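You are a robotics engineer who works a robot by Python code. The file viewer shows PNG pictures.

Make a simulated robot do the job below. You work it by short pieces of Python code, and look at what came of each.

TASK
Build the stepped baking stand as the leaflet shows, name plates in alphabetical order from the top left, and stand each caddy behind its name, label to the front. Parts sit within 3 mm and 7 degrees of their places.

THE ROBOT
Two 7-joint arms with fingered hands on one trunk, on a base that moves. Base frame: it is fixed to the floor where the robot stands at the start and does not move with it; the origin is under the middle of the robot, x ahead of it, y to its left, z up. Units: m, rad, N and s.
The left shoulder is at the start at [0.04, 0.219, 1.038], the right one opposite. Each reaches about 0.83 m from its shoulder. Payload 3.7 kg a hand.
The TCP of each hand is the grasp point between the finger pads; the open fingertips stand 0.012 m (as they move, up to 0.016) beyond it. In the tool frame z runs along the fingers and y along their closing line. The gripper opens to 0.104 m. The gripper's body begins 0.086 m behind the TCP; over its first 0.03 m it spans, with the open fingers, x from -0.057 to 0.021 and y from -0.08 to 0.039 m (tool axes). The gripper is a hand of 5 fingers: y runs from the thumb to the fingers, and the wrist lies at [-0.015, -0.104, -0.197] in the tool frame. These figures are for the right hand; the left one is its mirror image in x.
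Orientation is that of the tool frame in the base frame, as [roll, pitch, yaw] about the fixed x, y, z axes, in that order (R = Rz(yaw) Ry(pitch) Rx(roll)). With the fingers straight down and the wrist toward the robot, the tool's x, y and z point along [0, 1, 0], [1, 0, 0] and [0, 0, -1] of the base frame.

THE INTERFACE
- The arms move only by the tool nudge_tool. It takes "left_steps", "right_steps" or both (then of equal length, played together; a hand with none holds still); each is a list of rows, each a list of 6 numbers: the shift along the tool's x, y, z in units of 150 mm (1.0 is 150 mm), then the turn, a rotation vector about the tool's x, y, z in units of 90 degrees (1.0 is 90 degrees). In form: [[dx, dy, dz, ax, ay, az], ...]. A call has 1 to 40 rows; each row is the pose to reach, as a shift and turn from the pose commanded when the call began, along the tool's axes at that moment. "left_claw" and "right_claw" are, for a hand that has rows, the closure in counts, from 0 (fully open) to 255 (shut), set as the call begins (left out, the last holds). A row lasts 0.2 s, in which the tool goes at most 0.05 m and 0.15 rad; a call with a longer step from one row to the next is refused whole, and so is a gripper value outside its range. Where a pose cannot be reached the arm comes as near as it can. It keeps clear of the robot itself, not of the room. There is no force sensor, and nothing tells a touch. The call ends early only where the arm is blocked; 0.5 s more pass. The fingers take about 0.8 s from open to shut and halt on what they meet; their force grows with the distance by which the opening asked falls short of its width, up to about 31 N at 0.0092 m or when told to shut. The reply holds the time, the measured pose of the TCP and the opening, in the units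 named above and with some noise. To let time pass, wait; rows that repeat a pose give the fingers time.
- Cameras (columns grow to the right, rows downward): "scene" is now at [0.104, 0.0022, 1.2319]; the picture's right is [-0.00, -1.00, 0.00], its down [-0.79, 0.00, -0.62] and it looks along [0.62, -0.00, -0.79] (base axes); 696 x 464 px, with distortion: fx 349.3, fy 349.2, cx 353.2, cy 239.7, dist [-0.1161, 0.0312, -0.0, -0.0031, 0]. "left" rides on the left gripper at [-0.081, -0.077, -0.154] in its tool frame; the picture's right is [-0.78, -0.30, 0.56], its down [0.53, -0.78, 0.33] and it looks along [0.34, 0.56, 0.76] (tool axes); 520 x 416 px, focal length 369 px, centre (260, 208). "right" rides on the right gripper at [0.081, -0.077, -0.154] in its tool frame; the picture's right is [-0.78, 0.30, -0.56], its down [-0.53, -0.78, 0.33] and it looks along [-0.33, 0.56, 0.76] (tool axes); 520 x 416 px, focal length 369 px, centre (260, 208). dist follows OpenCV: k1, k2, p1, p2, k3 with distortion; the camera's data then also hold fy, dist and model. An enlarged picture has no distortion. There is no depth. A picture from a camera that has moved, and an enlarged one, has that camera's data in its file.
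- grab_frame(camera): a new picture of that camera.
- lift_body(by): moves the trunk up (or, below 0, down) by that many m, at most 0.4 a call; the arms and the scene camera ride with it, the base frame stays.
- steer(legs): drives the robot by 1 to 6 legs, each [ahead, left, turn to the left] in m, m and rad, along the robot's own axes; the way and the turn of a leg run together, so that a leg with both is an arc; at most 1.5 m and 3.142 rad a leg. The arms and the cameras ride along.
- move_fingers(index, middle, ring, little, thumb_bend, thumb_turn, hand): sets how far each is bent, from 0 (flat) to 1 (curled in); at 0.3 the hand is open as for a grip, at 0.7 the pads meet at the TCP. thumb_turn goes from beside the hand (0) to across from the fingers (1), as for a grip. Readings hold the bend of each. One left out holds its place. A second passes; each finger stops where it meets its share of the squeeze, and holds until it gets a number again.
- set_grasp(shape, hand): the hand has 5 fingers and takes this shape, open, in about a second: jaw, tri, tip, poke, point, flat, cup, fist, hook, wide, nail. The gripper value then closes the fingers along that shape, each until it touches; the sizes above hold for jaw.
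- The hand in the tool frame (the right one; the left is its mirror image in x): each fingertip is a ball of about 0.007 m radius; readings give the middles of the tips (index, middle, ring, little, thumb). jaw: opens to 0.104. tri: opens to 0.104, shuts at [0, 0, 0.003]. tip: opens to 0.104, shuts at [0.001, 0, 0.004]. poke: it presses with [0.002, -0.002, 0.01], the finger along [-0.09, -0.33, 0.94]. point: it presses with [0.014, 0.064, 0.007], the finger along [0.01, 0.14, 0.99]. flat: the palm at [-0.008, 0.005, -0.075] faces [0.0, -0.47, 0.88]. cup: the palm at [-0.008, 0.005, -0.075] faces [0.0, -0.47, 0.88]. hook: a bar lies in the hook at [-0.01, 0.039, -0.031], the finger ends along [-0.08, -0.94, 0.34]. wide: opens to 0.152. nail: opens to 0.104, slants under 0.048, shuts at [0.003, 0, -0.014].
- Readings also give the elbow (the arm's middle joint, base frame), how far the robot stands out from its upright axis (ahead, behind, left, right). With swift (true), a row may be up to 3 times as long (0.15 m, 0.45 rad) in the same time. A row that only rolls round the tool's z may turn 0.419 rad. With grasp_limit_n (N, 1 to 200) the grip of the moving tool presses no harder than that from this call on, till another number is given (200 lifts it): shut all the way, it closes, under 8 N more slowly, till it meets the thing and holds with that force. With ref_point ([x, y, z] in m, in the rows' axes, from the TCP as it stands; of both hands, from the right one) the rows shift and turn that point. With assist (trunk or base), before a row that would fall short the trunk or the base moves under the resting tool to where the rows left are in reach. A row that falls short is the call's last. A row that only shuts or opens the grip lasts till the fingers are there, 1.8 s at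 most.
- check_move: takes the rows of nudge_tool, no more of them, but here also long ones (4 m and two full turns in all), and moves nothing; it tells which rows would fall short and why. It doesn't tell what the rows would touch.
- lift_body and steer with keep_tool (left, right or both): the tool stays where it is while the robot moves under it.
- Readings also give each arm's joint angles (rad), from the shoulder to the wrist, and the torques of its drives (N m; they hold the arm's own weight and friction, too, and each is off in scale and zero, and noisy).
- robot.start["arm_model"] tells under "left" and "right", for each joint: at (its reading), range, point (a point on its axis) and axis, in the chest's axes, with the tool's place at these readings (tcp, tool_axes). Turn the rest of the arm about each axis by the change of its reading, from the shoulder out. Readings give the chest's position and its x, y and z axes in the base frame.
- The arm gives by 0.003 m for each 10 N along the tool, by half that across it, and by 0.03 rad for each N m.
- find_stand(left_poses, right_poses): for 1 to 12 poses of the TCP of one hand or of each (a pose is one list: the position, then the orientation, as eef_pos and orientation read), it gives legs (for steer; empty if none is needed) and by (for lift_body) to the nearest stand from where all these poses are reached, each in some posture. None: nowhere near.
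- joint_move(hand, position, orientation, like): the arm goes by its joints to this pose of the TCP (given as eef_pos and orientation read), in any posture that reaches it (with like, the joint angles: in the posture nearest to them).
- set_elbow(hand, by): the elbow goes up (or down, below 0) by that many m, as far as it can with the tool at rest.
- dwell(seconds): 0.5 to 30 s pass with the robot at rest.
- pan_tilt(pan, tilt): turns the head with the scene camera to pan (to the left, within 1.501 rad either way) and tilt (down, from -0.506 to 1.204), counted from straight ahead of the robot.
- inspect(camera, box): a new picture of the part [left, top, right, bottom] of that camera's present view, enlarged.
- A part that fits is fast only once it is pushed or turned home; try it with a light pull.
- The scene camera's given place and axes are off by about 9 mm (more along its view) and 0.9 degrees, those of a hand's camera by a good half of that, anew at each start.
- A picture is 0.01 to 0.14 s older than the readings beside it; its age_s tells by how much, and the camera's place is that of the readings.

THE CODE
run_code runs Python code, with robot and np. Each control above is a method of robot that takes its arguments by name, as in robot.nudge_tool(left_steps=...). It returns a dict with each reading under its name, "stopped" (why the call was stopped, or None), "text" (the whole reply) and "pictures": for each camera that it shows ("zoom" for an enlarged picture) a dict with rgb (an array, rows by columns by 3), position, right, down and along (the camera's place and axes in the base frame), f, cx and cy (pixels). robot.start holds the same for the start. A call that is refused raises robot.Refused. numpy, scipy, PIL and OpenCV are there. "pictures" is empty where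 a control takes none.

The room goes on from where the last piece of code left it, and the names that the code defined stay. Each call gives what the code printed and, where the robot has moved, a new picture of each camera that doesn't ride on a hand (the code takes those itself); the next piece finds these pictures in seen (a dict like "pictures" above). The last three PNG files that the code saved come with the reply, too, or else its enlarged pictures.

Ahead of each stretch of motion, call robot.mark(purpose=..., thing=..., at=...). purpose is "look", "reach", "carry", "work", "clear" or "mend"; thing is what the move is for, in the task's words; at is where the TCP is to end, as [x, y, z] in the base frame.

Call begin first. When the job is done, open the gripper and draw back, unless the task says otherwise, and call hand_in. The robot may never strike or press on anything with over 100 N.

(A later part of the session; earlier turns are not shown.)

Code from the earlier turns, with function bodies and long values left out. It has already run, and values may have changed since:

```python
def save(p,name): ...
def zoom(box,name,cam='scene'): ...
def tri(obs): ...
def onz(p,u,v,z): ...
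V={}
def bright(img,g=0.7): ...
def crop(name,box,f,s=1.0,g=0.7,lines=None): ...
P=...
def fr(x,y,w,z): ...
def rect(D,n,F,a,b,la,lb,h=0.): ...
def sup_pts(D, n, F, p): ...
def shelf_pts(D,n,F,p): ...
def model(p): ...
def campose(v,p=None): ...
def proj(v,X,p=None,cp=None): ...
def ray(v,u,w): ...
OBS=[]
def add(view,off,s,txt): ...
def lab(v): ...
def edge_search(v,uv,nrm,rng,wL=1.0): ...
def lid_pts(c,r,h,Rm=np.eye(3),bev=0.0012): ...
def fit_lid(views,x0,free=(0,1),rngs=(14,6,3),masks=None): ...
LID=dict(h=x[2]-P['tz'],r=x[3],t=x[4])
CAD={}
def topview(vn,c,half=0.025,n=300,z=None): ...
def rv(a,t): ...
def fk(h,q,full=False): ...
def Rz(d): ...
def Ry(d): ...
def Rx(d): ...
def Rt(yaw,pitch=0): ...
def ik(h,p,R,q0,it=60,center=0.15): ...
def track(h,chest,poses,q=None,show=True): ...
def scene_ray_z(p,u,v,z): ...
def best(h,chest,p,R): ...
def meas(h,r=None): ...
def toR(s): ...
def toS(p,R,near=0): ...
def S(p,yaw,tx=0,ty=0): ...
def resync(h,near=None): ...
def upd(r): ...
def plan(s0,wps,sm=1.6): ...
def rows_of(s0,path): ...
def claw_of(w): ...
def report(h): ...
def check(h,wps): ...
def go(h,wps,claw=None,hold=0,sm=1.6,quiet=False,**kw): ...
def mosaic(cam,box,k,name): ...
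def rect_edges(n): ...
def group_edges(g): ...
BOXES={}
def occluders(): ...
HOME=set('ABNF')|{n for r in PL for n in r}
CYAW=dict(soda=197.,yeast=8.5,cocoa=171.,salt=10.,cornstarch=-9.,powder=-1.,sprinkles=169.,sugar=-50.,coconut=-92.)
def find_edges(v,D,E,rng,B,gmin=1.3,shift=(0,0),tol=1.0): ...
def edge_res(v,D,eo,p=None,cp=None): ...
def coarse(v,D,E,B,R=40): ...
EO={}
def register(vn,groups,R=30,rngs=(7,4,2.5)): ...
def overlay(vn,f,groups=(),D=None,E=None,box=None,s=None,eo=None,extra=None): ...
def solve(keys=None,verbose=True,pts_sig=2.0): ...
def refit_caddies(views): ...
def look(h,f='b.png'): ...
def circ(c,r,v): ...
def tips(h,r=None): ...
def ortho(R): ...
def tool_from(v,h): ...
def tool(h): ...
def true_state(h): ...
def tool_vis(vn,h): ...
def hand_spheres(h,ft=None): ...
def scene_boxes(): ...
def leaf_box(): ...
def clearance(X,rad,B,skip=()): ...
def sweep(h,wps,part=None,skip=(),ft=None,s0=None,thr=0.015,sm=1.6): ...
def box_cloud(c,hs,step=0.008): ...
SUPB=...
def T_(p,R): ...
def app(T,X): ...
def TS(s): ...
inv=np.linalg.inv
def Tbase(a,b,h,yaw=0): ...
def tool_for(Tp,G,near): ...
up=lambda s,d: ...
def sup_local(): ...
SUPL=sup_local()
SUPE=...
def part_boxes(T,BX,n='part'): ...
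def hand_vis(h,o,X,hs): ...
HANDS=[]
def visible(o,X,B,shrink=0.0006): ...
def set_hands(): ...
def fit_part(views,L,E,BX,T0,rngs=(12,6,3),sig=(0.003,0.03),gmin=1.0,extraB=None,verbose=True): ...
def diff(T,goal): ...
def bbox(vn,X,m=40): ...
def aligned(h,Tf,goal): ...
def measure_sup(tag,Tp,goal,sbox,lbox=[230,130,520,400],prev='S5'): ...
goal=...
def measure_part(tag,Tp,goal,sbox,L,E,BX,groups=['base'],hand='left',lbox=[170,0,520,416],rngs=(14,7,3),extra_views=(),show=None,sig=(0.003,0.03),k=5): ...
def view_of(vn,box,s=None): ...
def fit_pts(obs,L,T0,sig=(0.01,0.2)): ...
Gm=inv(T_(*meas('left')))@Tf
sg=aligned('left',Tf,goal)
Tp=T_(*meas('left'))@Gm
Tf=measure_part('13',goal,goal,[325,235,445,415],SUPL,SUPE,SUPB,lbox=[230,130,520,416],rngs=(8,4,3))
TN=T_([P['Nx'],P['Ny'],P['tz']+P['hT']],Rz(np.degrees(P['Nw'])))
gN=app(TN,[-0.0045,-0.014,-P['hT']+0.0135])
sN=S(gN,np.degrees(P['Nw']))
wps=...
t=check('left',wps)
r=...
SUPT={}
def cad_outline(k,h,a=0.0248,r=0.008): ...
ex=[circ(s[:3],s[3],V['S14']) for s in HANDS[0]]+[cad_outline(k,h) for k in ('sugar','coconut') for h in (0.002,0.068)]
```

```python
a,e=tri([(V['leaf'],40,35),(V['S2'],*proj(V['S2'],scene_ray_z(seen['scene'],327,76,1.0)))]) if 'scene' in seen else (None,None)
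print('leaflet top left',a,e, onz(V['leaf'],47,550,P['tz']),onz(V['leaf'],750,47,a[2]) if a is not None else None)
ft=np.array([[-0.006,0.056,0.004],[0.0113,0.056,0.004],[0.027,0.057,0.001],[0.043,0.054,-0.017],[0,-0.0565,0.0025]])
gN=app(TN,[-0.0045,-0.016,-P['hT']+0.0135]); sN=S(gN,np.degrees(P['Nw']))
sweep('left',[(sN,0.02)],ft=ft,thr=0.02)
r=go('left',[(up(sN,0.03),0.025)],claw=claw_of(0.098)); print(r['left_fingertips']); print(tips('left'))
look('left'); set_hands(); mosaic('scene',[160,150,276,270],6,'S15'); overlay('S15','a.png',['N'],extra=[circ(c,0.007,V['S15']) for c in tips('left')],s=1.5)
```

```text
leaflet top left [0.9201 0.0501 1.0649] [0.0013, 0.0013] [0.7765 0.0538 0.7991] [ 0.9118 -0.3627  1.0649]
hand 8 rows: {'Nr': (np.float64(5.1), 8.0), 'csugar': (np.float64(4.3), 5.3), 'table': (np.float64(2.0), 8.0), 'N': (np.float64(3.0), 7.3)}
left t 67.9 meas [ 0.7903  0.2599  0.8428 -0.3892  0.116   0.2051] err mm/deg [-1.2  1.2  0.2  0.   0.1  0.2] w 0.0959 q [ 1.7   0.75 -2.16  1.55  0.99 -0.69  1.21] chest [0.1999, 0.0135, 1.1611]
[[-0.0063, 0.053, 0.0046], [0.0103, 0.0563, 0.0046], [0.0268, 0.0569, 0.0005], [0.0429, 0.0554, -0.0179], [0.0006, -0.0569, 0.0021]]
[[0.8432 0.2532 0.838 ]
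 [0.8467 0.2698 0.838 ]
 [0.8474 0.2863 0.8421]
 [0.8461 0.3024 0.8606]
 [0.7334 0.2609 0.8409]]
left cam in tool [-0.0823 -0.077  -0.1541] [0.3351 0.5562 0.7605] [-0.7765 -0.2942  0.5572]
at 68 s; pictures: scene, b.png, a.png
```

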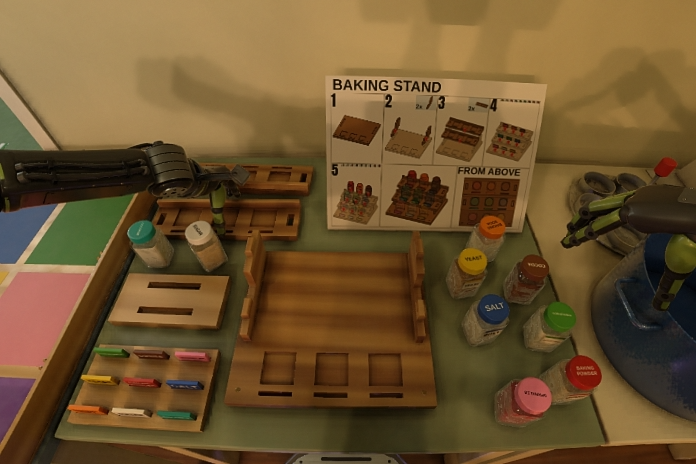

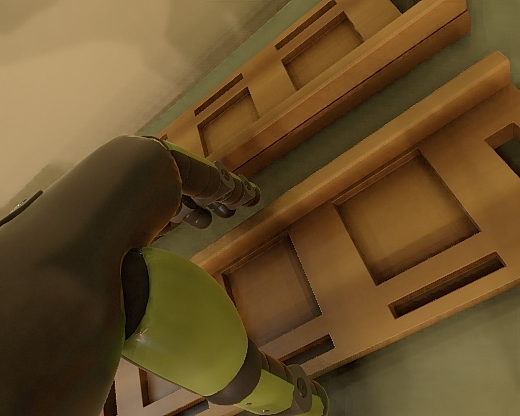

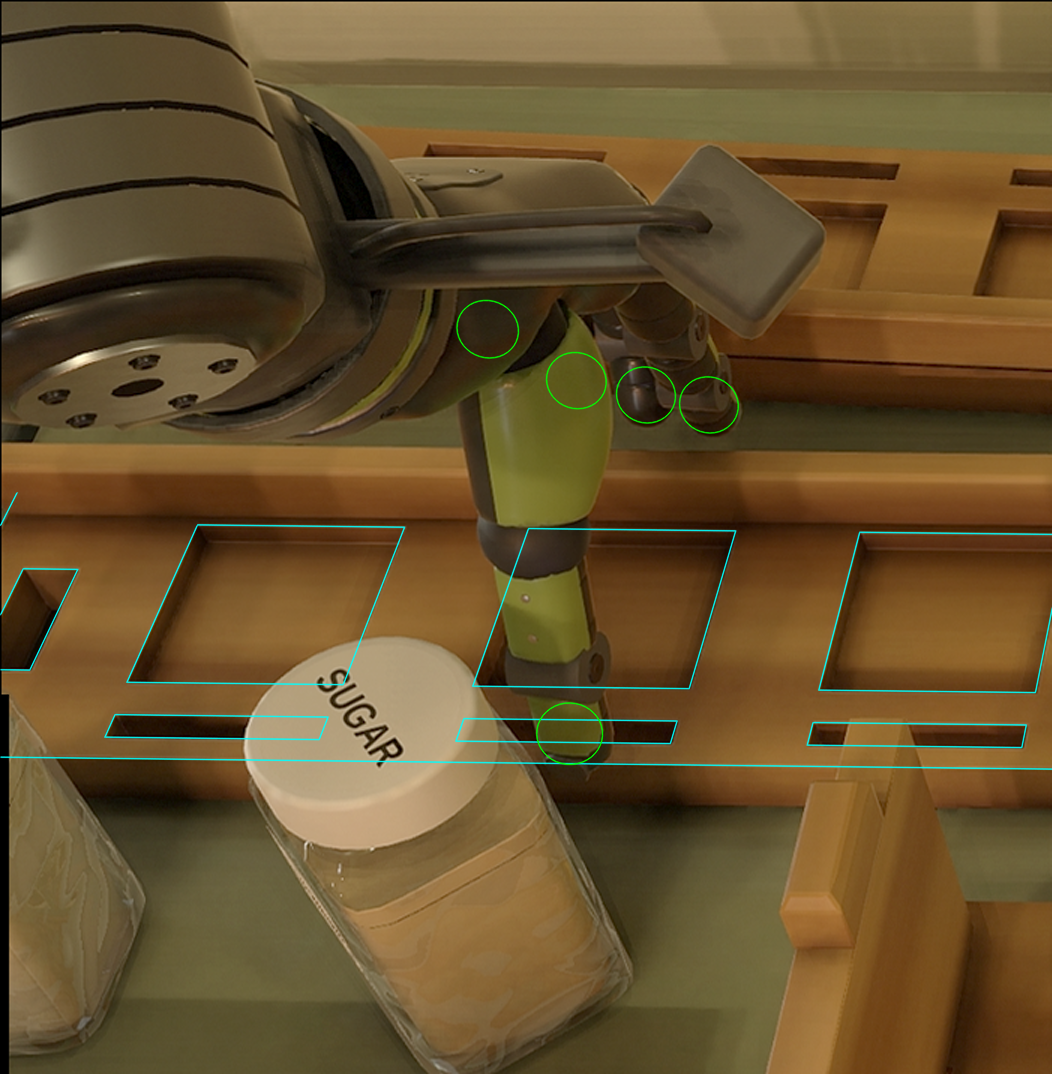

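```python
sN[0]+=0.0008; sN[1]-=0.0005; sN[2]+=0.0003
r=go('left',[(sN,0.012)]); print(tips('left'),r['left_joint torques'])
r=go('left',[],claw=255,hold=1,grasp_limit_n=28); print(r['left_fingertips']); print(tips('left'),r['left_joint torques'])
def shelf_local():
    D={};shelf_pts(D,'h',fr(0,0,0,0),P);return D
SHL=shelf_local()
SHE=sum([rect_edges('h'+n) for n in ['pL','pM','pR','sL','sM','sR','mL','mR']],[])+rect_edges('htop')[1:]
SHB=[([-0.0065,0,-0.0076],[.0435,.16,.0076]),([0.033,0,0.00875],[.004,.16,.00875])]
SHC=np.vstack([box_cloud(np.array(c),np.array(hs)) for c,hs in SHB])
HOME.discard('N')
Tf=measure_part('16',TN,TN,[140,155,445,330],SHL,SHE,SHB,groups=['base','racks','F'])
```

```text
left t 69.3 meas [ 0.793   0.2577  0.8136 -0.3893  0.1152  0.0905] err mm/deg [ 0.7 -0.5  0.7  0.   0.1  0.1] w 0.0959 q [ 1.62  0.72 -2.15  1.5   0.93 -0.65  1.24] chest [0.1999, 0.0134, 1.1612]
[[0.8472 0.2506 0.8095]
 [0.8494 0.2676 0.8089]
 [0.8501 0.2841 0.8131]
 [0.8487 0.3002 0.8315]
 [0.7361 0.2587 0.8116]] [13.34, -1.2, 4.92, -1.2, -0.24, -0.03, -0.07]
left t 70.0 meas [ 0.7913  0.2581  0.8124 -0.3892  0.116   0.2051] err mm/deg [-1.  -0.1 -0.5  0.   0.1  0.2] w 0.0914 q [ 1.62  0.72 -2.15  1.5   0.93 -0.65  1.24] chest [0.1995, 0.0135, 1.1611]
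[[-0.0057, 0.0567, 0.003], [0.0109, 0.0476, 0.0037], [0.0267, 0.0477, -0.0001], [0.0433, 0.0512, -0.0166], [-0.0002, -0.0559, 0.0027]]
[[0.8479 0.252  0.8092]
 [0.839  0.2687 0.8086]
 [0.8392 0.2845 0.8124]
 [0.8429 0.301  0.8289]
 [0.7354 0.2583 0.8099]] [15.12, -1.54, 6.16, -2.21, -0.5, 0.27, -0.03]
S16 shift [1 0] n 50 med 0.17 off [ 0.5  1.   0.7  1.4 -1.  -0.4]
L16 shift [-1 -1] n 24 med 0.27 off [-0.2 -0.5  0.3 -1.7  1.5 -0.3]
fit n {'L16': 32, 'S16': 46} med 0.47 d [-1.43 -0.19  0.23 -0.13 -0.62 -0.04] sd [0.11 0.08 0.13 0.08 0.24 0.07]
fit [-1.43 -0.18  0.23 -0.13 -0.62 -0.04]
at 70 s; pictures: scene, b.png, a.png
```

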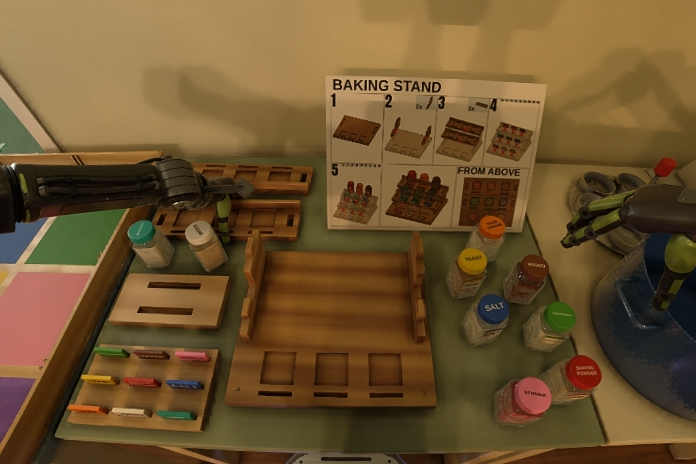

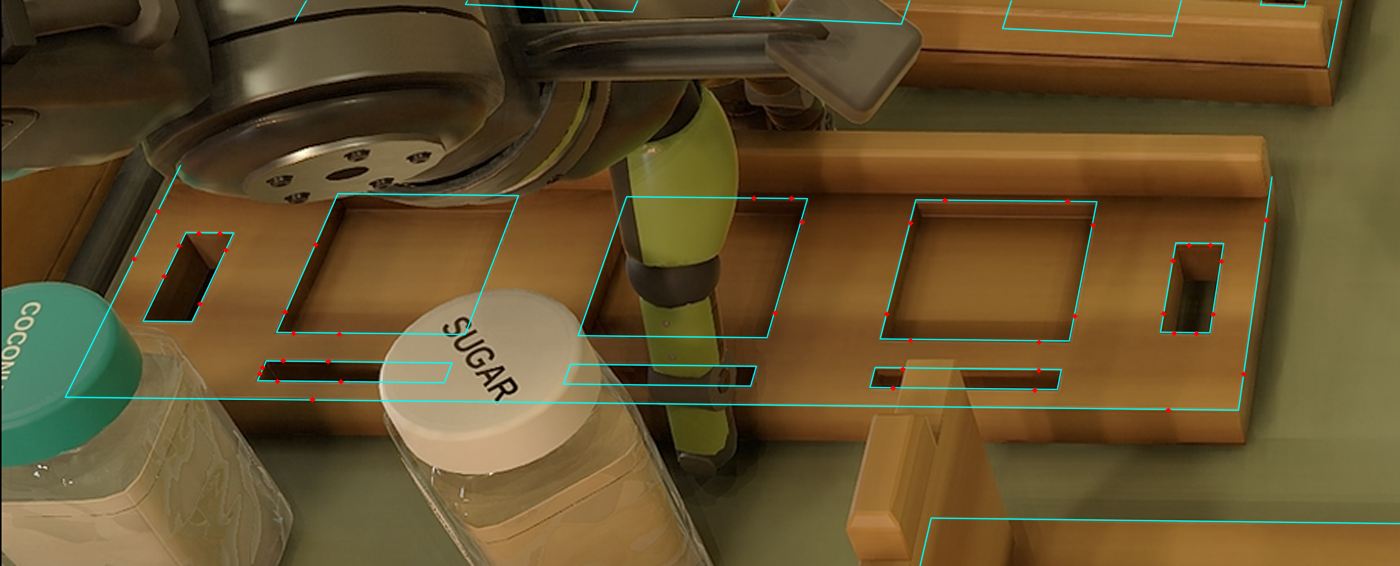

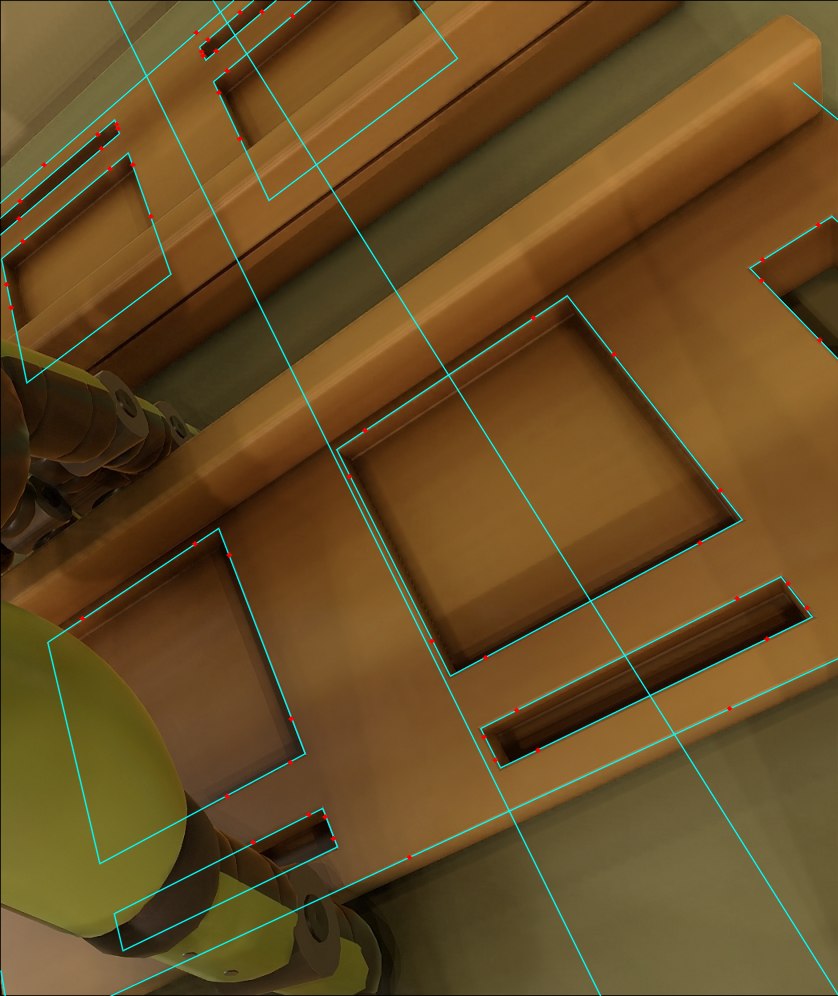

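```python
r=upd(robot.dwell(seconds=0.5)); print(r['left_fingertips'],r['left_bend'],r['left_gripper_width'],r['left_joint torques']); print(tips('left'))
p=robot.inspect(camera='left',box=[150,150,290,262])['pictures']['zoom']; V['t']=dict(p,cam='left',name='t'); overlay('t','a.png',D={k:app(Tf,v) for k,v in SHL.items()},E=rect_edges('hrail'),extra=[circ(c,0.007,V['t']) for c in tips('left')],s=2)
```

```text
[[-0.006, 0.0518, 0.0054], [0.0109, 0.0466, 0.0039], [0.0271, 0.0458, 0.001], [0.0431, 0.0487, -0.0147], [0.0003, -0.0528, 0.0032]] [0.35, 0.4, 0.41, 0.39, 0.34, 0.98] 0.0903 [15.14, -0.97, 5.26, -2.05, -0.52, 0.22, 0.06]
[[0.8442 0.2516 0.8084]
 [0.8392 0.2686 0.8099]
 [0.8386 0.2848 0.8128]
 [0.8418 0.3007 0.8285]
 [0.7397 0.2591 0.8112]]
at 71 s; pictures: scene, a.png
```

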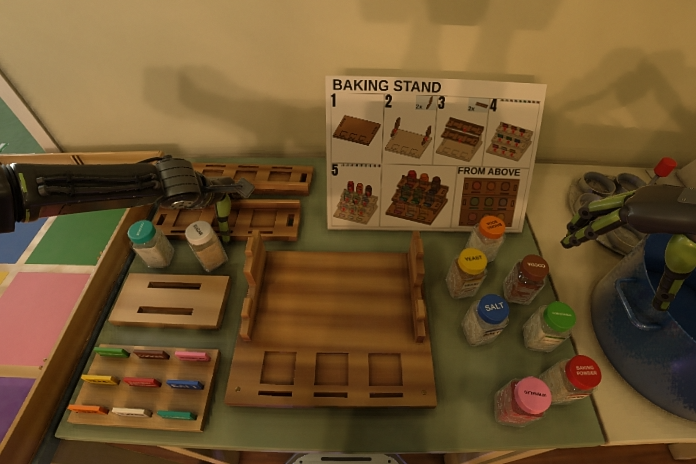

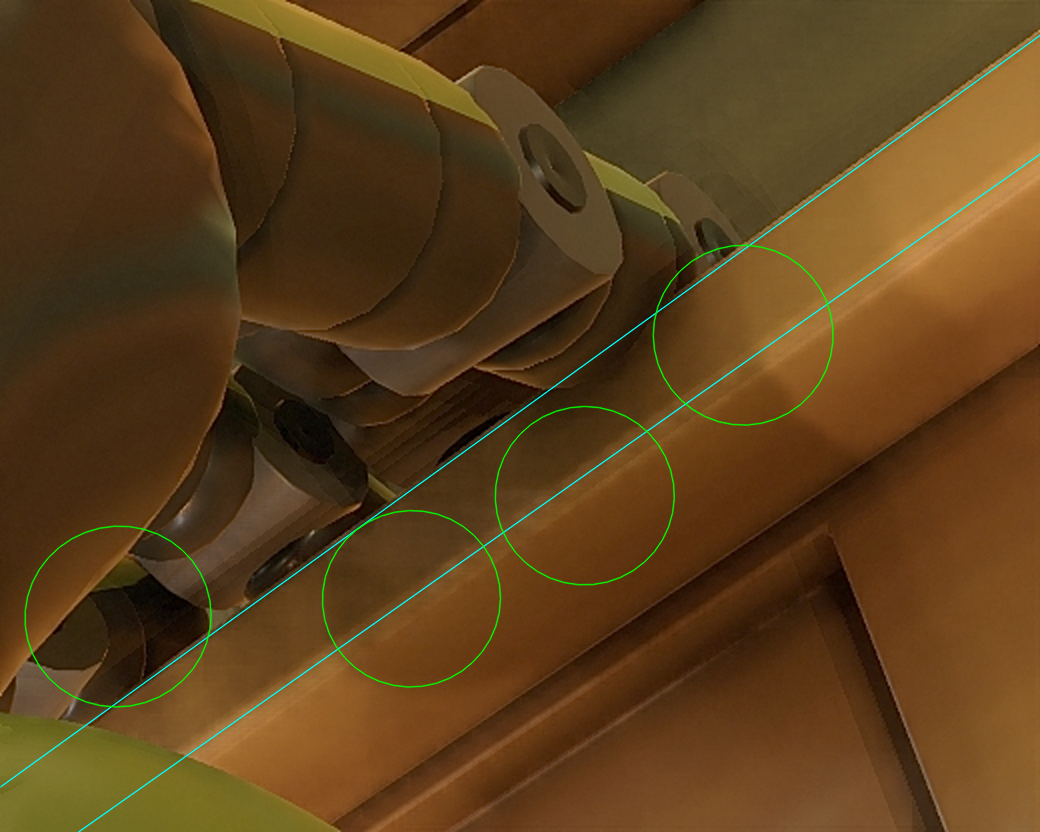

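```python
Gm=inv(T_(*meas('left')))@Tf
aM=P['ta']-0.046-P['ma']; hM=P['uh1']+P['hT']
goal=Tbase(aM,0,hM)
robot.mark(purpose='carry',thing='near shelf',at=tool_for(goal,Gm,0)[:3].round(4).tolist())
r=go('left',[(up(sN,0.025),0.008)]); print(r['left_fingertips'],r['left_joint torques'])
Tp=T_(*meas('left'))@Gm; print('by reading',diff(Tp,TN))
Tf=measure_part('17',Tp,TN,[140,155,445,330],SHL,SHE,SHB,groups=['base','racks','F'],rngs=(25,12,5,3))
```

```text
left t 72.1 meas [ 0.793   0.2582  0.8387 -0.332   0.1155  0.1479] err mm/deg [0.7 0.  0.8 0.1 0.1 0.1] w 0.0697 q [ 1.67  0.74 -2.15  1.54  0.98 -0.68  1.21] chest [0.2007, 0.0139, 1.1626]
[[-0.0057, 0.0397, 0.005], [0.011, 0.0399, 0.0045], [0.027, 0.0398, -0.0009], [0.0421, 0.0417, -0.0122], [0.0005, -0.0341, 0.0041]] [16.49, -1.21, 6.96, -2.06, -0.6, 0.4, -0.03]
by reading [-1.03 -0.17 24.85 -0.08 -0.85  0.3 ]
S17 shift [0 0] n 36 med 0.18 off [ 0.5  1.1  0.8  1.4 -0.9 -0.5]
L17 shift [ 8 -6] n 32 med 0.32 off [-1.2  3.   1.7  6.8 -2.5  0. ]
fit n {'L17': 8, 'S17': 22} med 0.55 d [ 0.04  0.46 -6.69  0.19 -0.63  0.58] sd [0.46 0.11 0.61 0.41 0.55 0.27]
fit [-0.89  0.28 18.17  0.1  -1.48  0.88]
at 72 s; pictures: scene, b.png, a.png
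```

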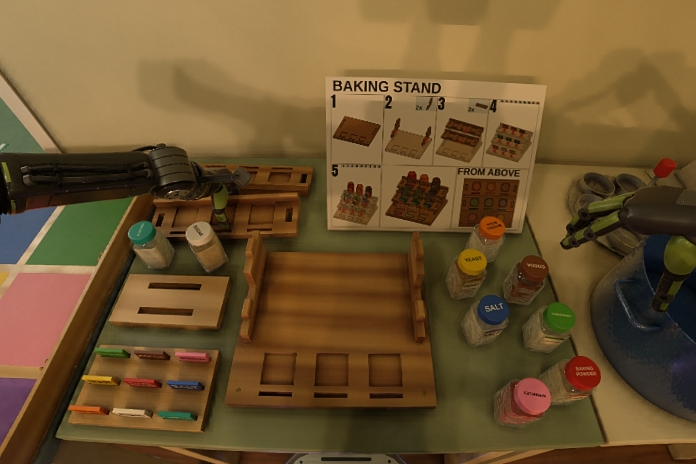

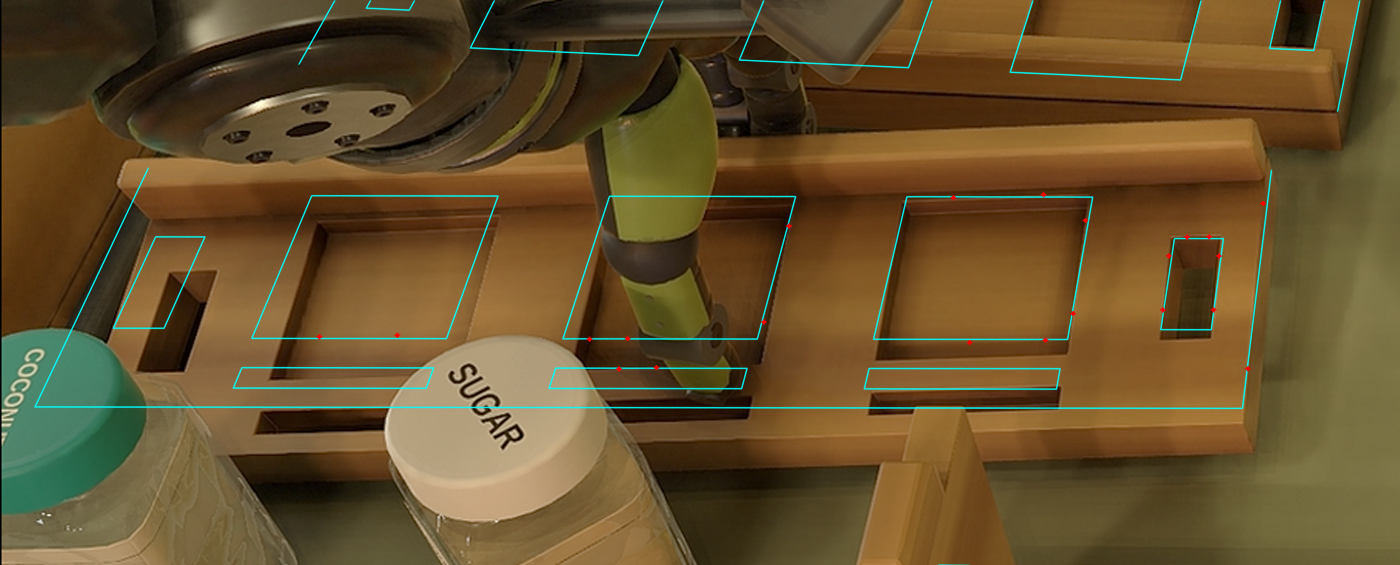

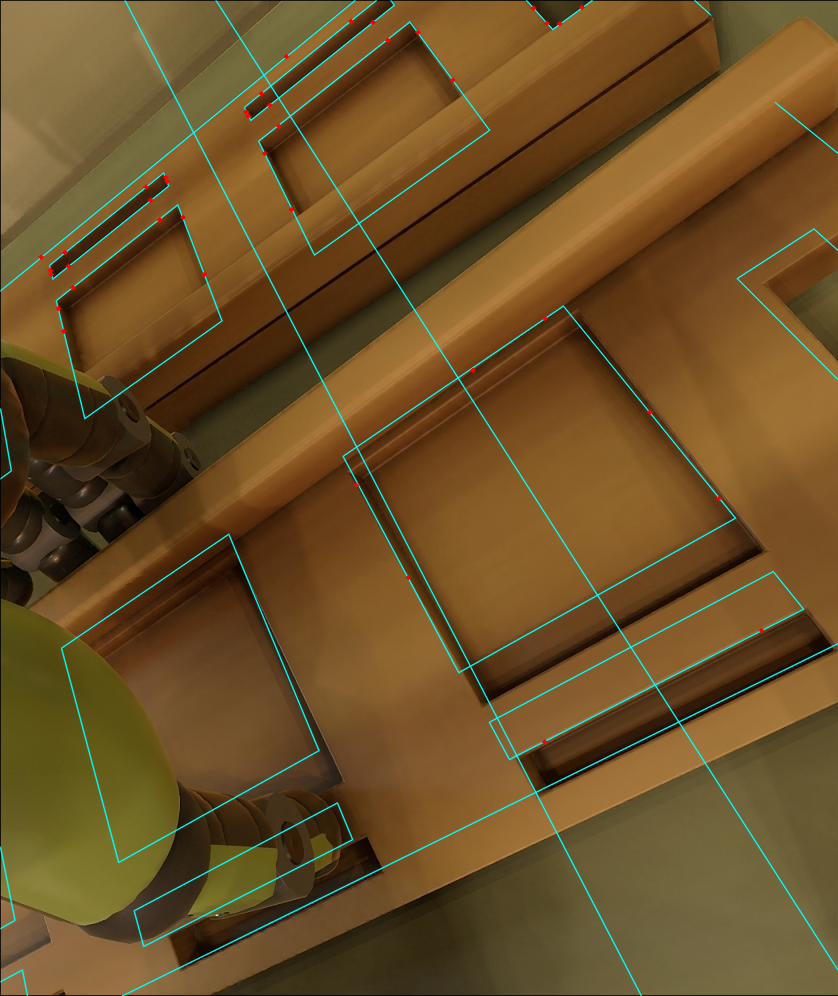

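```python
del EO['L17'],EO['L16']
o,s=view_of('S17',bbox('S17',app(Tf,np.array(list(SHL.values()))),80))
obs=[('S17','h'+k,o+np.array(u)/s) for k,u in dict(mRBL=(1178,236),mRBR=(1220,236),mRFL=(1168,338),mRFR=(1211,337),pRBL=(904,201),pRBR=(1089,194),pRFL=(875,360),pRFR=(1067,353),sRBL=(872,393),sRBR=(1060,387),sRFL=(868,414),sRFR=(1058,407),pLBL=(317,224),pLBR=(499,216),pLFL=(269,379),mLBL=(170,271),mLBR=(216,270),mLFL=(136,372),mLFR=(184,371)).items()]
obs+=[('L17','h'+k,np.array(u)/0.8) for k,u in dict(pRFL=(484,705),pRFR=(766,551),pMFR=(344,781),pRBR=(580,309),mRBL=(763,286),sMBR=(366,837),sMFR=(384,869)).items()]
T1=fit_pts(obs,SHL,Tp,sig=(0.02,0.3)); print(diff(T1,TN))
Tf,D,eos=fit_part(['L17','S17'],SHL,SHE,SHB,T1,rngs=(5,3)); print('fit',diff(Tf,TN))
for k in ['hbotFL','hbotFR','hbotBL','hbotBR']: print(k,D[k]-[0,0,P['tz']])
print(app(inv(Tf),tips('left')))
for k in ('sugar','coconut'): print(k,fit_lid(['S17'],[*CAD[k],LID['r'],LID['t']],rngs=(8,3))[0][:3]-CAD[k])
overlay('S17','b.png',D=D,E=SHE,eo=eos['S17'],box=bbox('S17',app(Tf,SHC),80),extra=[circ(c,0.007,V['S17']) for c in tips('left')])
p=robot.inspect(camera='left',box=[200,250,340,362])['pictures']['zoom']; V['t']=dict(p,cam='left',name='t'); overlay('t','a.png',extra=[circ(c,0.007,V['t']) for c in tips('left')],s=2)
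```

```text
pts res [-4.6  2.8  0.1  1.7 -5.6  2.3 -0.8  1.9 -0.9  1.4 -0.6  1.9 -0.4  0.8 -0.2  1.5 -0.6  0.2 -0.   0.5 -0.6  1.1 -0.7  2.   0.3 -0.9  0.2  0.3 -0.6  0.5 -0.7
  1.1  0.4  0.8 -1.   0.7 -0.6  0.4 -0.7 -2.7  2.3 -6.  -0.1 -1.7 -1.2 -0.7  4.8 -6.2 -0.2 -5.2 -0.8  1.2]
[-7.02 -0.88 16.22 -3.24 -8.32  0.63]
fit n {'L17': 22, 'S17': 64} med 0.32 d [-0.17 -0.33  0.66 -0.23 -0.5  -0.13] sd [0.07 0.13 0.17 0.07 0.23 0.05]
fit [-7.28 -1.18 16.86 -3.46 -8.83  0.5 ]
hbotFL [ 0.7423  0.4319 -0.0001]
hbotFR [0.7412 0.1126 0.0189]
hbotBL [0.8282 0.4324 0.0132]
hbotBR [0.8271 0.1131 0.0323]
[[ 0.0435 -0.0211 -0.0057]
 [ 0.044  -0.0045 -0.0042]
 [ 0.0449  0.0112  0.0021]
 [ 0.0487  0.0255  0.0139]
 [-0.0292 -0.0148  0.0071]]
sugar [-0.0003 -0.0005  0.    ]
coconut [-0.0004 -0.0005  0.    ]
at 72 s; pictures: b.png, a.png
```

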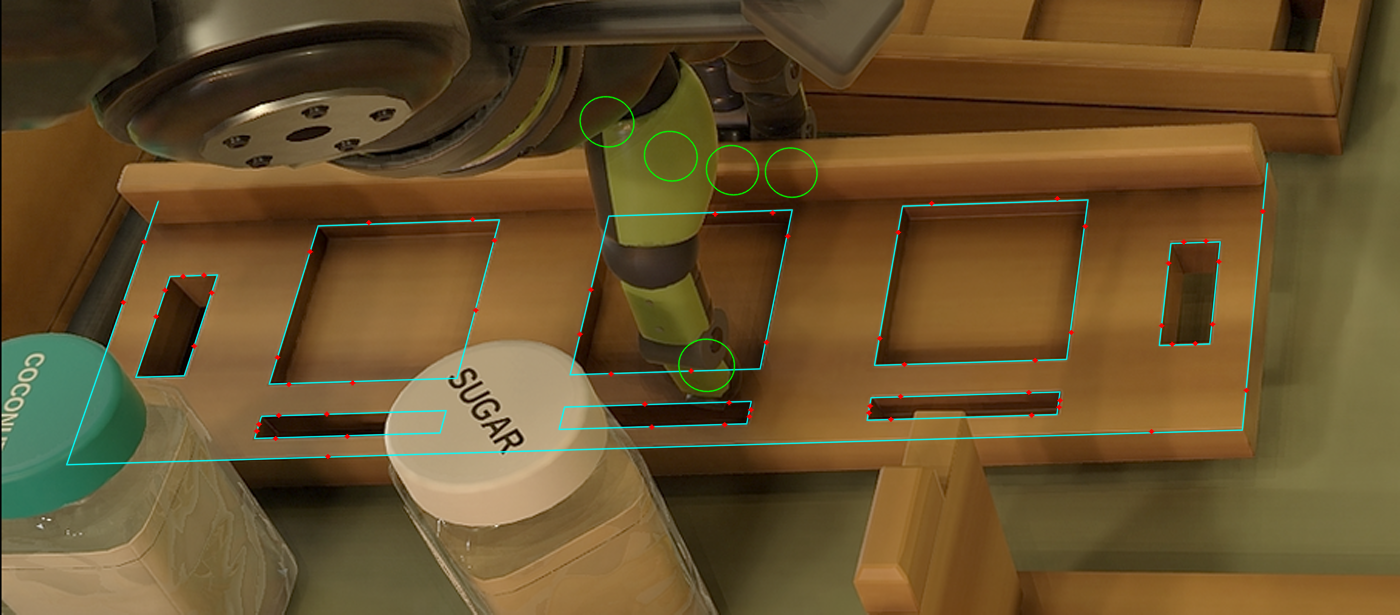

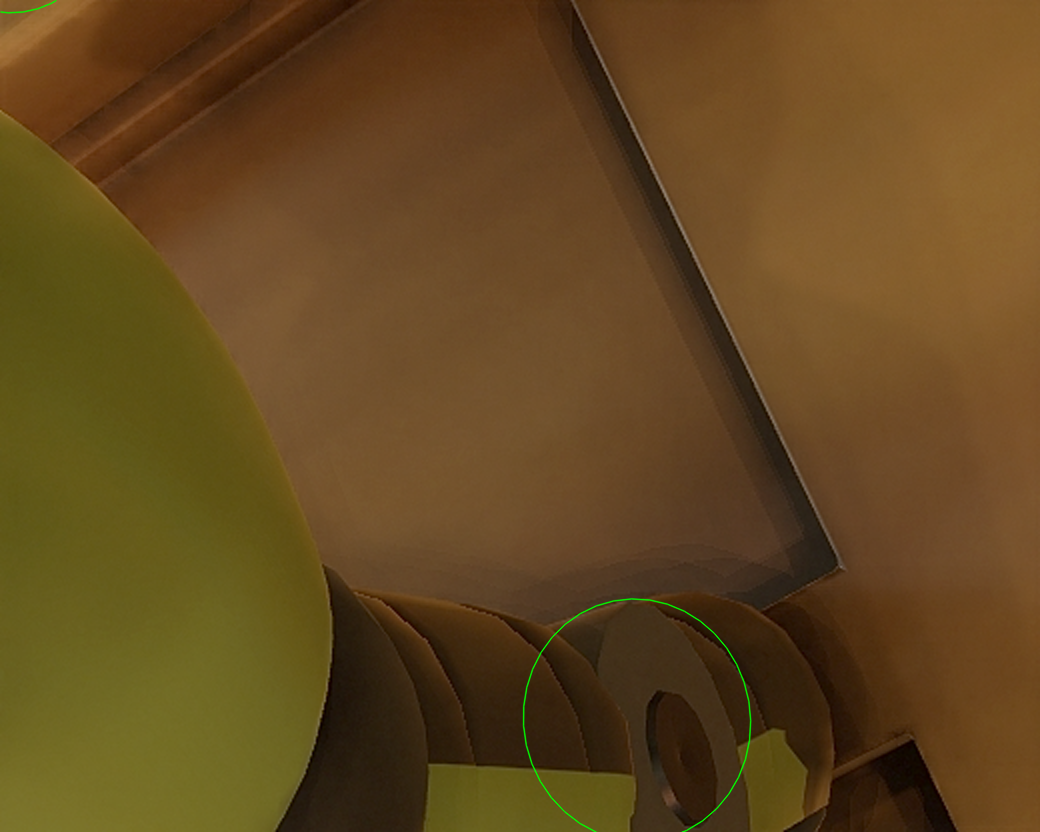

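```python
TN2=T_(TN[:3,3]+[0.012,0,0.0],TN[:3,:3])
s1=aligned('left',Tf,TN2); print(s1)
robot.mark(purpose='mend',thing='near shelf',at=s1[:3].round(4).tolist())
r=go('left',[(s1,0.005)]); print(r['left_fingertips'],r['left_joint torques'])
r=go('left',[(s1+[-0.004,0,0.010,0,-1.5,-5],0.006)],claw=claw_of(0.098)); print(r['left_fingertips'])
Tf=measure_part('18',TN2,TN2,[140,155,445,330],SHL,SHE,SHB,groups=['base','racks','F'],rngs=(25,12,5,3))
print(app(inv(Tf),tips('left')))
```

```text
[ 0.8124  0.2589  0.8195 -0.9274  3.4997  8.8103]
left t 74.1 meas [ 0.8135  0.2586  0.8207 -0.7602  3.5648  8.5714] err mm/deg [ 1.1 -0.3  1.2  0.2  0.1 -0.2] w 0.0525 q [ 1.61  0.6  -2.09  1.26  1.31 -0.77  0.86] chest [0.2009, 0.0129, 1.1598]
[[-0.0059, 0.0389, 0.0055], [0.0109, 0.0393, 0.0037], [0.0266, 0.0395, -0.0001], [0.0419, 0.0397, -0.0114], [0.0004, -0.0349, 0.0042]] [17.38, -0.26, 6.27, -2.3, -0.58, 0.41, 0.06]
left t 75.5 meas [ 0.8097  0.2589  0.829  -0.9478  2.13    3.9509] err mm/deg [ 1.3 -0.  -0.5 -0.   0.1  0.1] w 0.0961 q [ 1.66  0.66 -2.14  1.39  1.18 -0.7   1.01] chest [0.2008, 0.0136, 1.158]
[[-0.0059, 0.0563, 0.0037], [0.0106, 0.0574, 0.004], [0.027, 0.0562, -0.0004], [0.0432, 0.0544, -0.0165], [-0.0001, -0.058, 0.0021]]
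S18 shift [0 0] n 34 med 0.15 off [-0.7  0.6  0.1  0.8  0.7 -0.6]
L18 shift [2 1] n 26 med 0.2 off [-1.  -0.4 -0.6 -1.3  2.1  1.3]
fit n {'L18': 34, 'S18': 58} med 0.44 d [-0.93 -0.22  0.69 -0.37 -0.73 -0.55] sd [0.1  0.08 0.17 0.08 0.25 0.06]
fit [-0.94 -0.22  0.69 -0.37 -0.72 -0.55]
[[ 0.0587 -0.0212  0.0052]
 [ 0.0598 -0.0047  0.0056]
 [ 0.059   0.0115  0.0107]
 [ 0.0585  0.027   0.0276]
 [-0.0551 -0.0157  0.0165]]
at 75 s; pictures: scene, b.png, a.png
```

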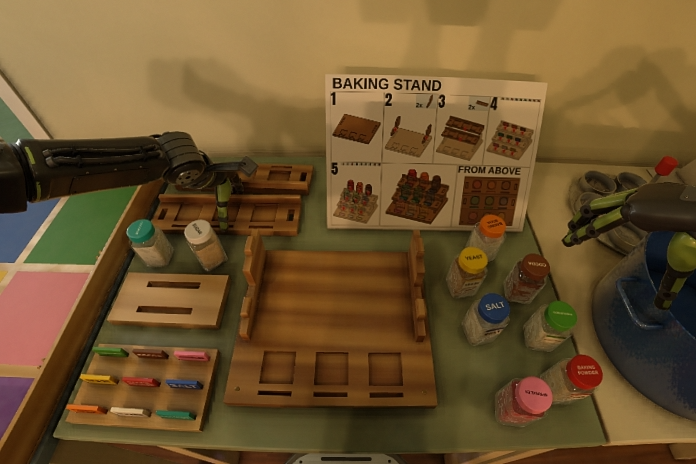

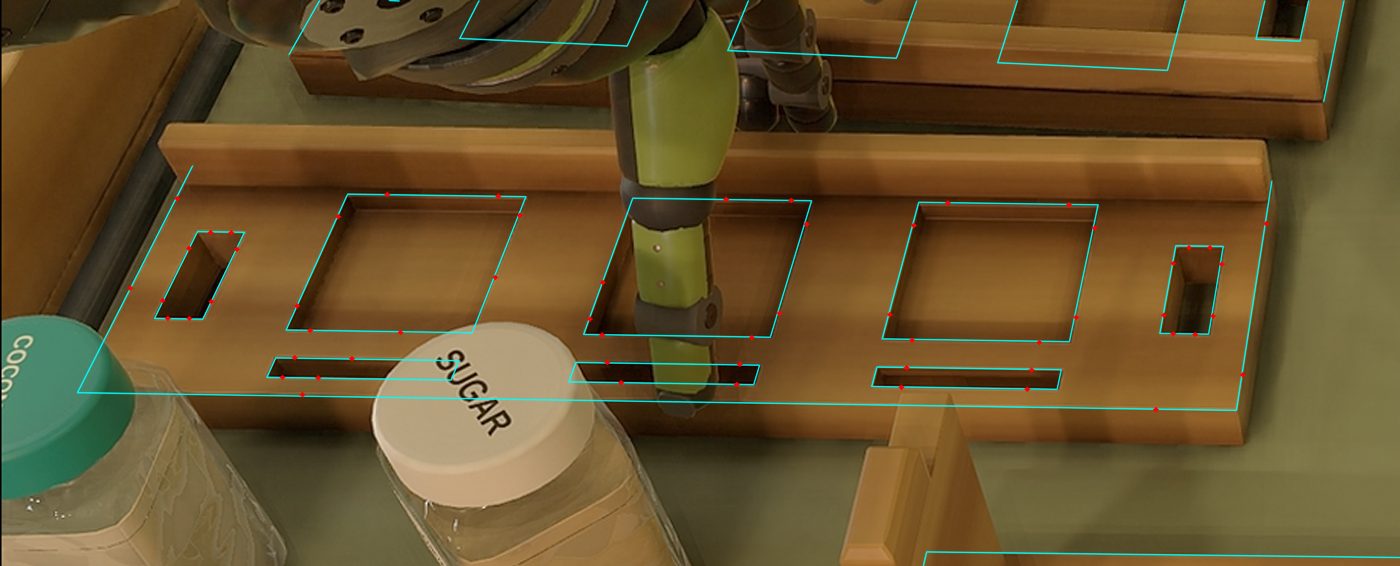

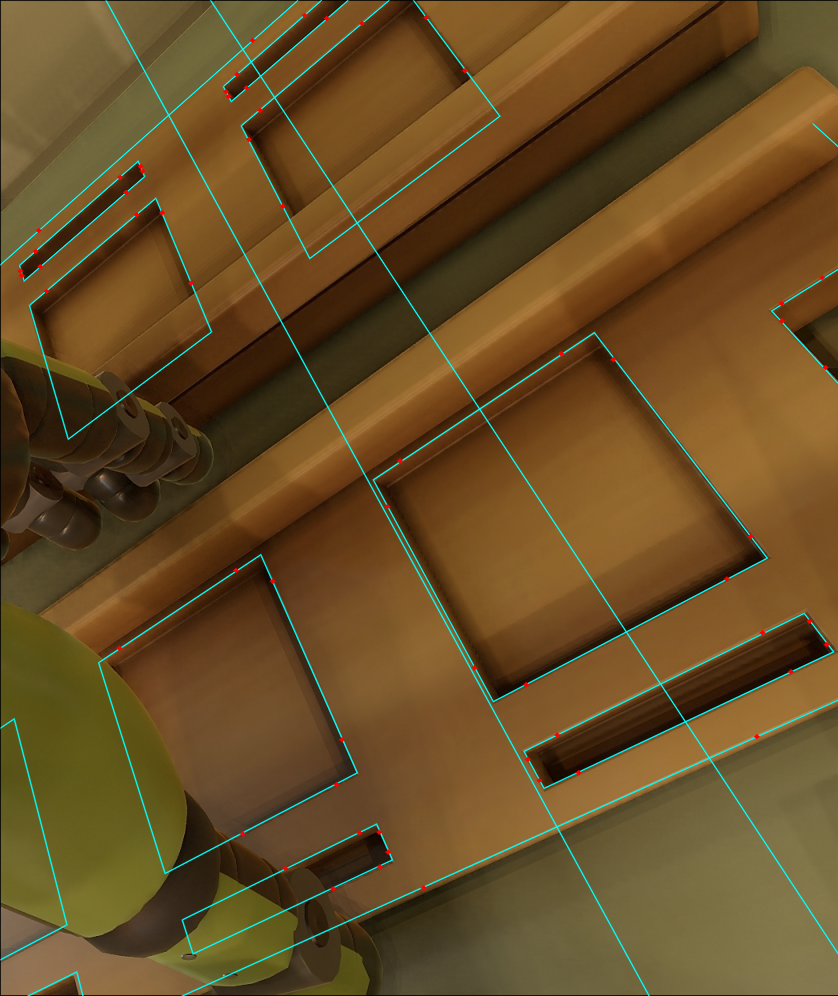

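```python
del EO['L18']
w=np.degrees(P['Nw'])-0.55
TN2=T_([Tf[0,3],Tf[1,3],TN[2,3]],Rz(w))
gN=app(TN2,[-0.0025,-0.009,0.0032]); sN=S(gN,w,0,-6)
wps=[(sN+[0,0,0.014,0,0,2],0.01),(sN,0.006)]
P['Nx'],P['Ny'],P['Nw']=TN2[0,3],TN2[1,3],np.radians(w); HOME.add('N'); sweep('left',wps,thr=0.02); HOME.discard('N')
for k in [k for k in EO if any(o[0][0]=='N' for o in EO[k])]: EO[k]=[o for o in EO[k] if o[0][0]!='N']
OBS[:]=[o for o in OBS if o[1][0]!='N']
robot.mark(purpose='mend',thing='near shelf',at=gN.round(4).tolist())
r=go('left',wps); print(app(inv(TN2),tips('left')),r['left_joint torques'])
```

```text
hand 7 rows: {'Nr': (np.float64(7.7), 7.0), 'Fr': (np.float64(11.2), 0.0), 'csugar': (np.float64(3.9), 7.0), 'table': (np.float64(2.3), 7.0), 'N': (np.float64(2.0), 7.0), 'F': (np.float64(14.8), 0.0)}
left t 77.3 meas [ 0.8056  0.2657  0.8169 -1.0286  0.0656 -5.9375] err mm/deg [ 1.   0.2 -0.7 -0.   0.1  0.1] w 0.095 q [ 1.57  0.77 -2.08  1.52  0.73 -0.64  1.34] chest [0.2007, 0.0139, 1.158]
[[ 0.0549 -0.0147  0.0047]
 [ 0.056   0.0018  0.0045]
 [ 0.0544  0.0182  0.0088]
 [ 0.051   0.0344  0.0247]
 [-0.0583 -0.0087 -0.0056]] [14.58, -0.67, 6.33, -1.32, -0.66, 0.07, 0.06]
at 77 s; pictures: scene
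```

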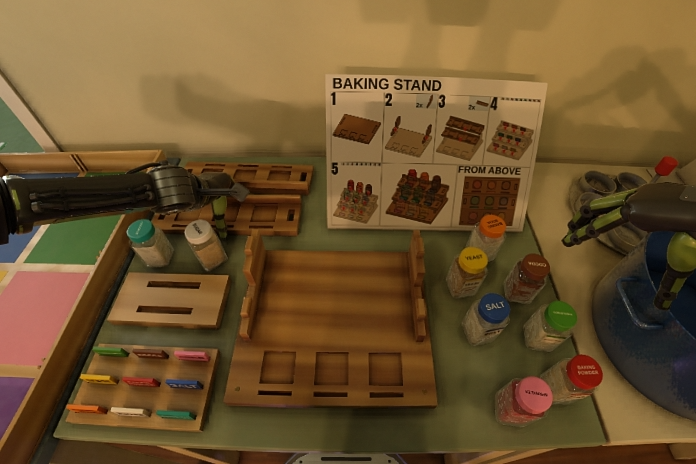

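```python
r=upd(robot.move_fingers(hand='left',index=0.7,middle=0.7,ring=0.7,thumb_bend=0.7)); print(r['clock'],r['left_bend'],r['left_gripper_width']); print(app(inv(TN2),tips('left')))
r=upd(robot.dwell(seconds=1.0)); print(r['clock'],r['left_bend'],r['left_gripper_width'],r['left_joint torques']); print(app(inv(TN2),tips('left')))
Tf=measure_part('19',TN2,TN2,[140,155,445,330],SHL,SHE,SHB,groups=['base','racks','F'],rngs=(16,8,5,3))
print(app(inv(Tf),tips('left')))
```

```text
78.5 [0.34, 0.42, 0.44, 0.34, 0.38, 0.96] 0.0909
[[ 0.0483 -0.0188  0.0049]
 [ 0.0397  0.0061 -0.0014]
 [ 0.0381  0.0255  0.0068]
 [ 0.0495  0.0354  0.0269]
 [-0.0578 -0.0135 -0.0037]]
79.5 [0.34, 0.42, 0.44, 0.34, 0.37, 0.96] 0.0909 [13.36, -0.49, 5.1, -1.47, -0.08, -0.18, 0.16]
[[ 0.0483 -0.0189  0.0048]
 [ 0.0397  0.006  -0.0015]
 [ 0.0381  0.0254  0.0067]
 [ 0.0495  0.0353  0.0268]
 [-0.0578 -0.0136 -0.0038]]
S19 shift [0 0] n 46 med 0.16 off [ 0.7  0.9  0.7  1.3 -1.2 -0.3]
L19 shift [ 4 -8] n 24 med 0.22 off [-0.7  0.6  1.4 -2.5 -0.6  0. ]
fit n {'L19': 32, 'S19': 36} med 0.6 d [-2.05 -1.9  -0.65 -0.3  -1.03  2.06] sd [0.17 0.07 0.26 0.14 0.2  0.09]
fit [-2.08 -1.87 -0.65 -0.31 -1.03  2.06]
[[ 0.0498 -0.0189  0.0044]
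 [ 0.042   0.0064 -0.0016]
 [ 0.0413  0.0258  0.0068]
 [ 0.0533  0.0352  0.0267]
 [-0.0562 -0.0097 -0.0022]]
at 79 s; pictures: scene, b.png, a.png
```

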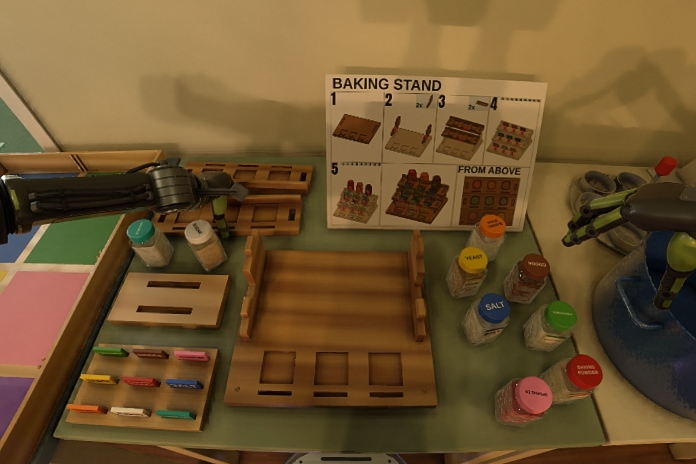

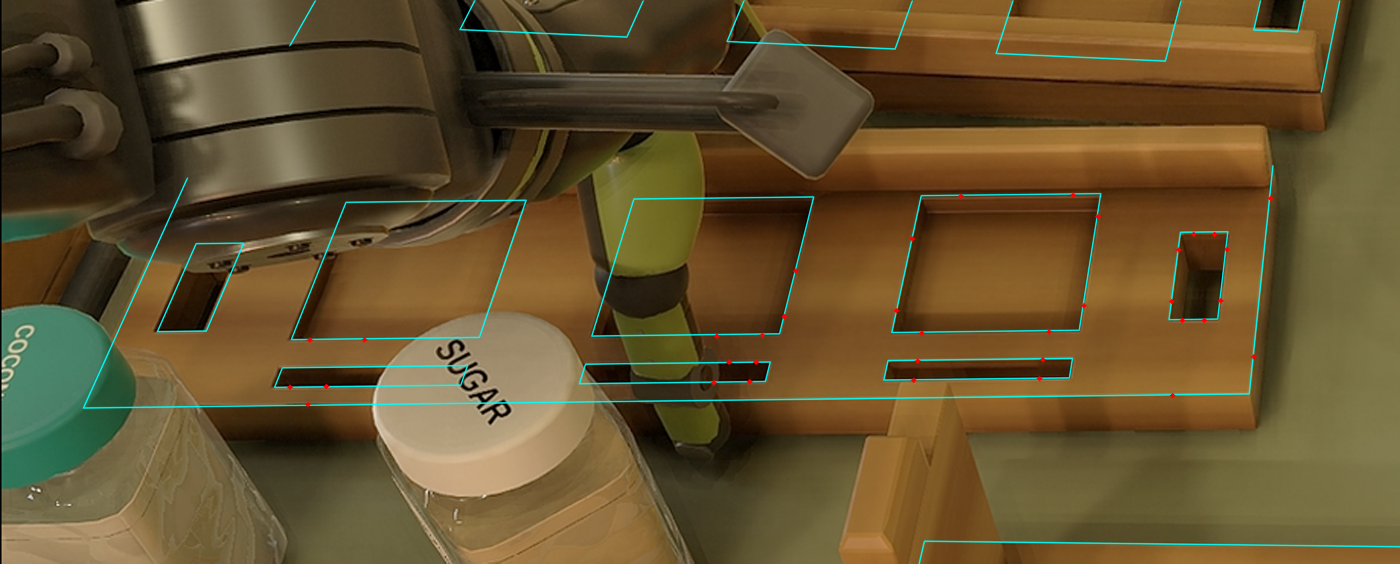

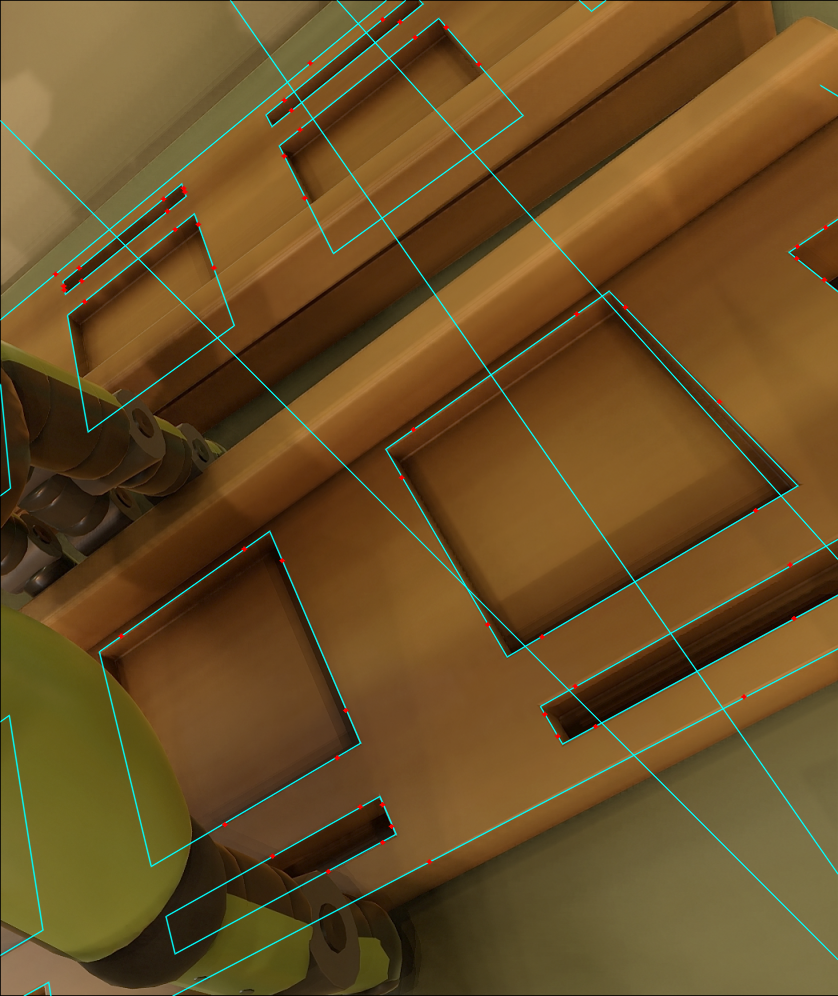

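```python
del EO['L19']
Gm=inv(T_(*meas('left')))@Tf
robot.mark(purpose='carry',thing='near shelf',at=tool_for(goal,Gm,0)[:3].round(4).tolist())
r=go('left',[(up(sN,0.012),0.005)]); print(r['left_fingertips'],r['left_joint torques'])
Tp=T_(*meas('left'))@Gm; print('by reading',diff(Tp,TN2))
Tf=measure_part('20',Tp,TN2,[140,155,445,330],SHL,SHE,SHB,groups=['base','racks','F'],rngs=(25,12,5,3),sig=(0.006,0.06))
print(app(inv(Tf),tips('left')))
```

```text
left t 81.0 meas [ 0.8058  0.2659  0.8287 -0.9165  0.1383 -5.7092] err mm/deg [ 1.2  0.4 -0.9  0.1  0.1  0.3] w 0.0904 q [ 1.6   0.78 -2.08  1.55  0.76 -0.66  1.31] chest [0.2011, 0.0141, 1.158]
[[-0.0087, 0.0507, 0.0058], [0.0158, 0.04, 0.009], [0.0346, 0.0386, 0.0012], [0.0457, 0.0535, -0.0168], [-0.0064, -0.0555, 0.0022]] [16.64, -1.19, 7.15, -1.54, -0.68, 0.33, 0.09]
by reading [-1.28 -0.36  9.55 -0.23 -0.52  2.47]
S20 shift [0 0] n 46 med 0.18 off [ 0.6  1.   0.8  1.3 -1.  -0.3]
L20 shift [-1 -6] n 28 med 0.22 off [ 0.2  0.3  0.1 -3.4  0.5 -0.1]
fit n {'L20': 32, 'S20': 48} med 0.35 d [-2.08 -2.23 -1.23  0.96 -2.35  3.  ] sd [0.13 0.09 0.19 0.09 0.2  0.07]
fit [-3.29 -2.65  8.32  0.72 -2.85  5.48]
[[ 0.0516 -0.0194  0.0029]
 [ 0.0434  0.0059 -0.0011]
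 [ 0.0434  0.0249  0.0064]
 [ 0.0584  0.0349  0.025 ]
 [-0.054  -0.0071  0.0011]]
at 81 s; pictures: scene, b.png, a.png
```

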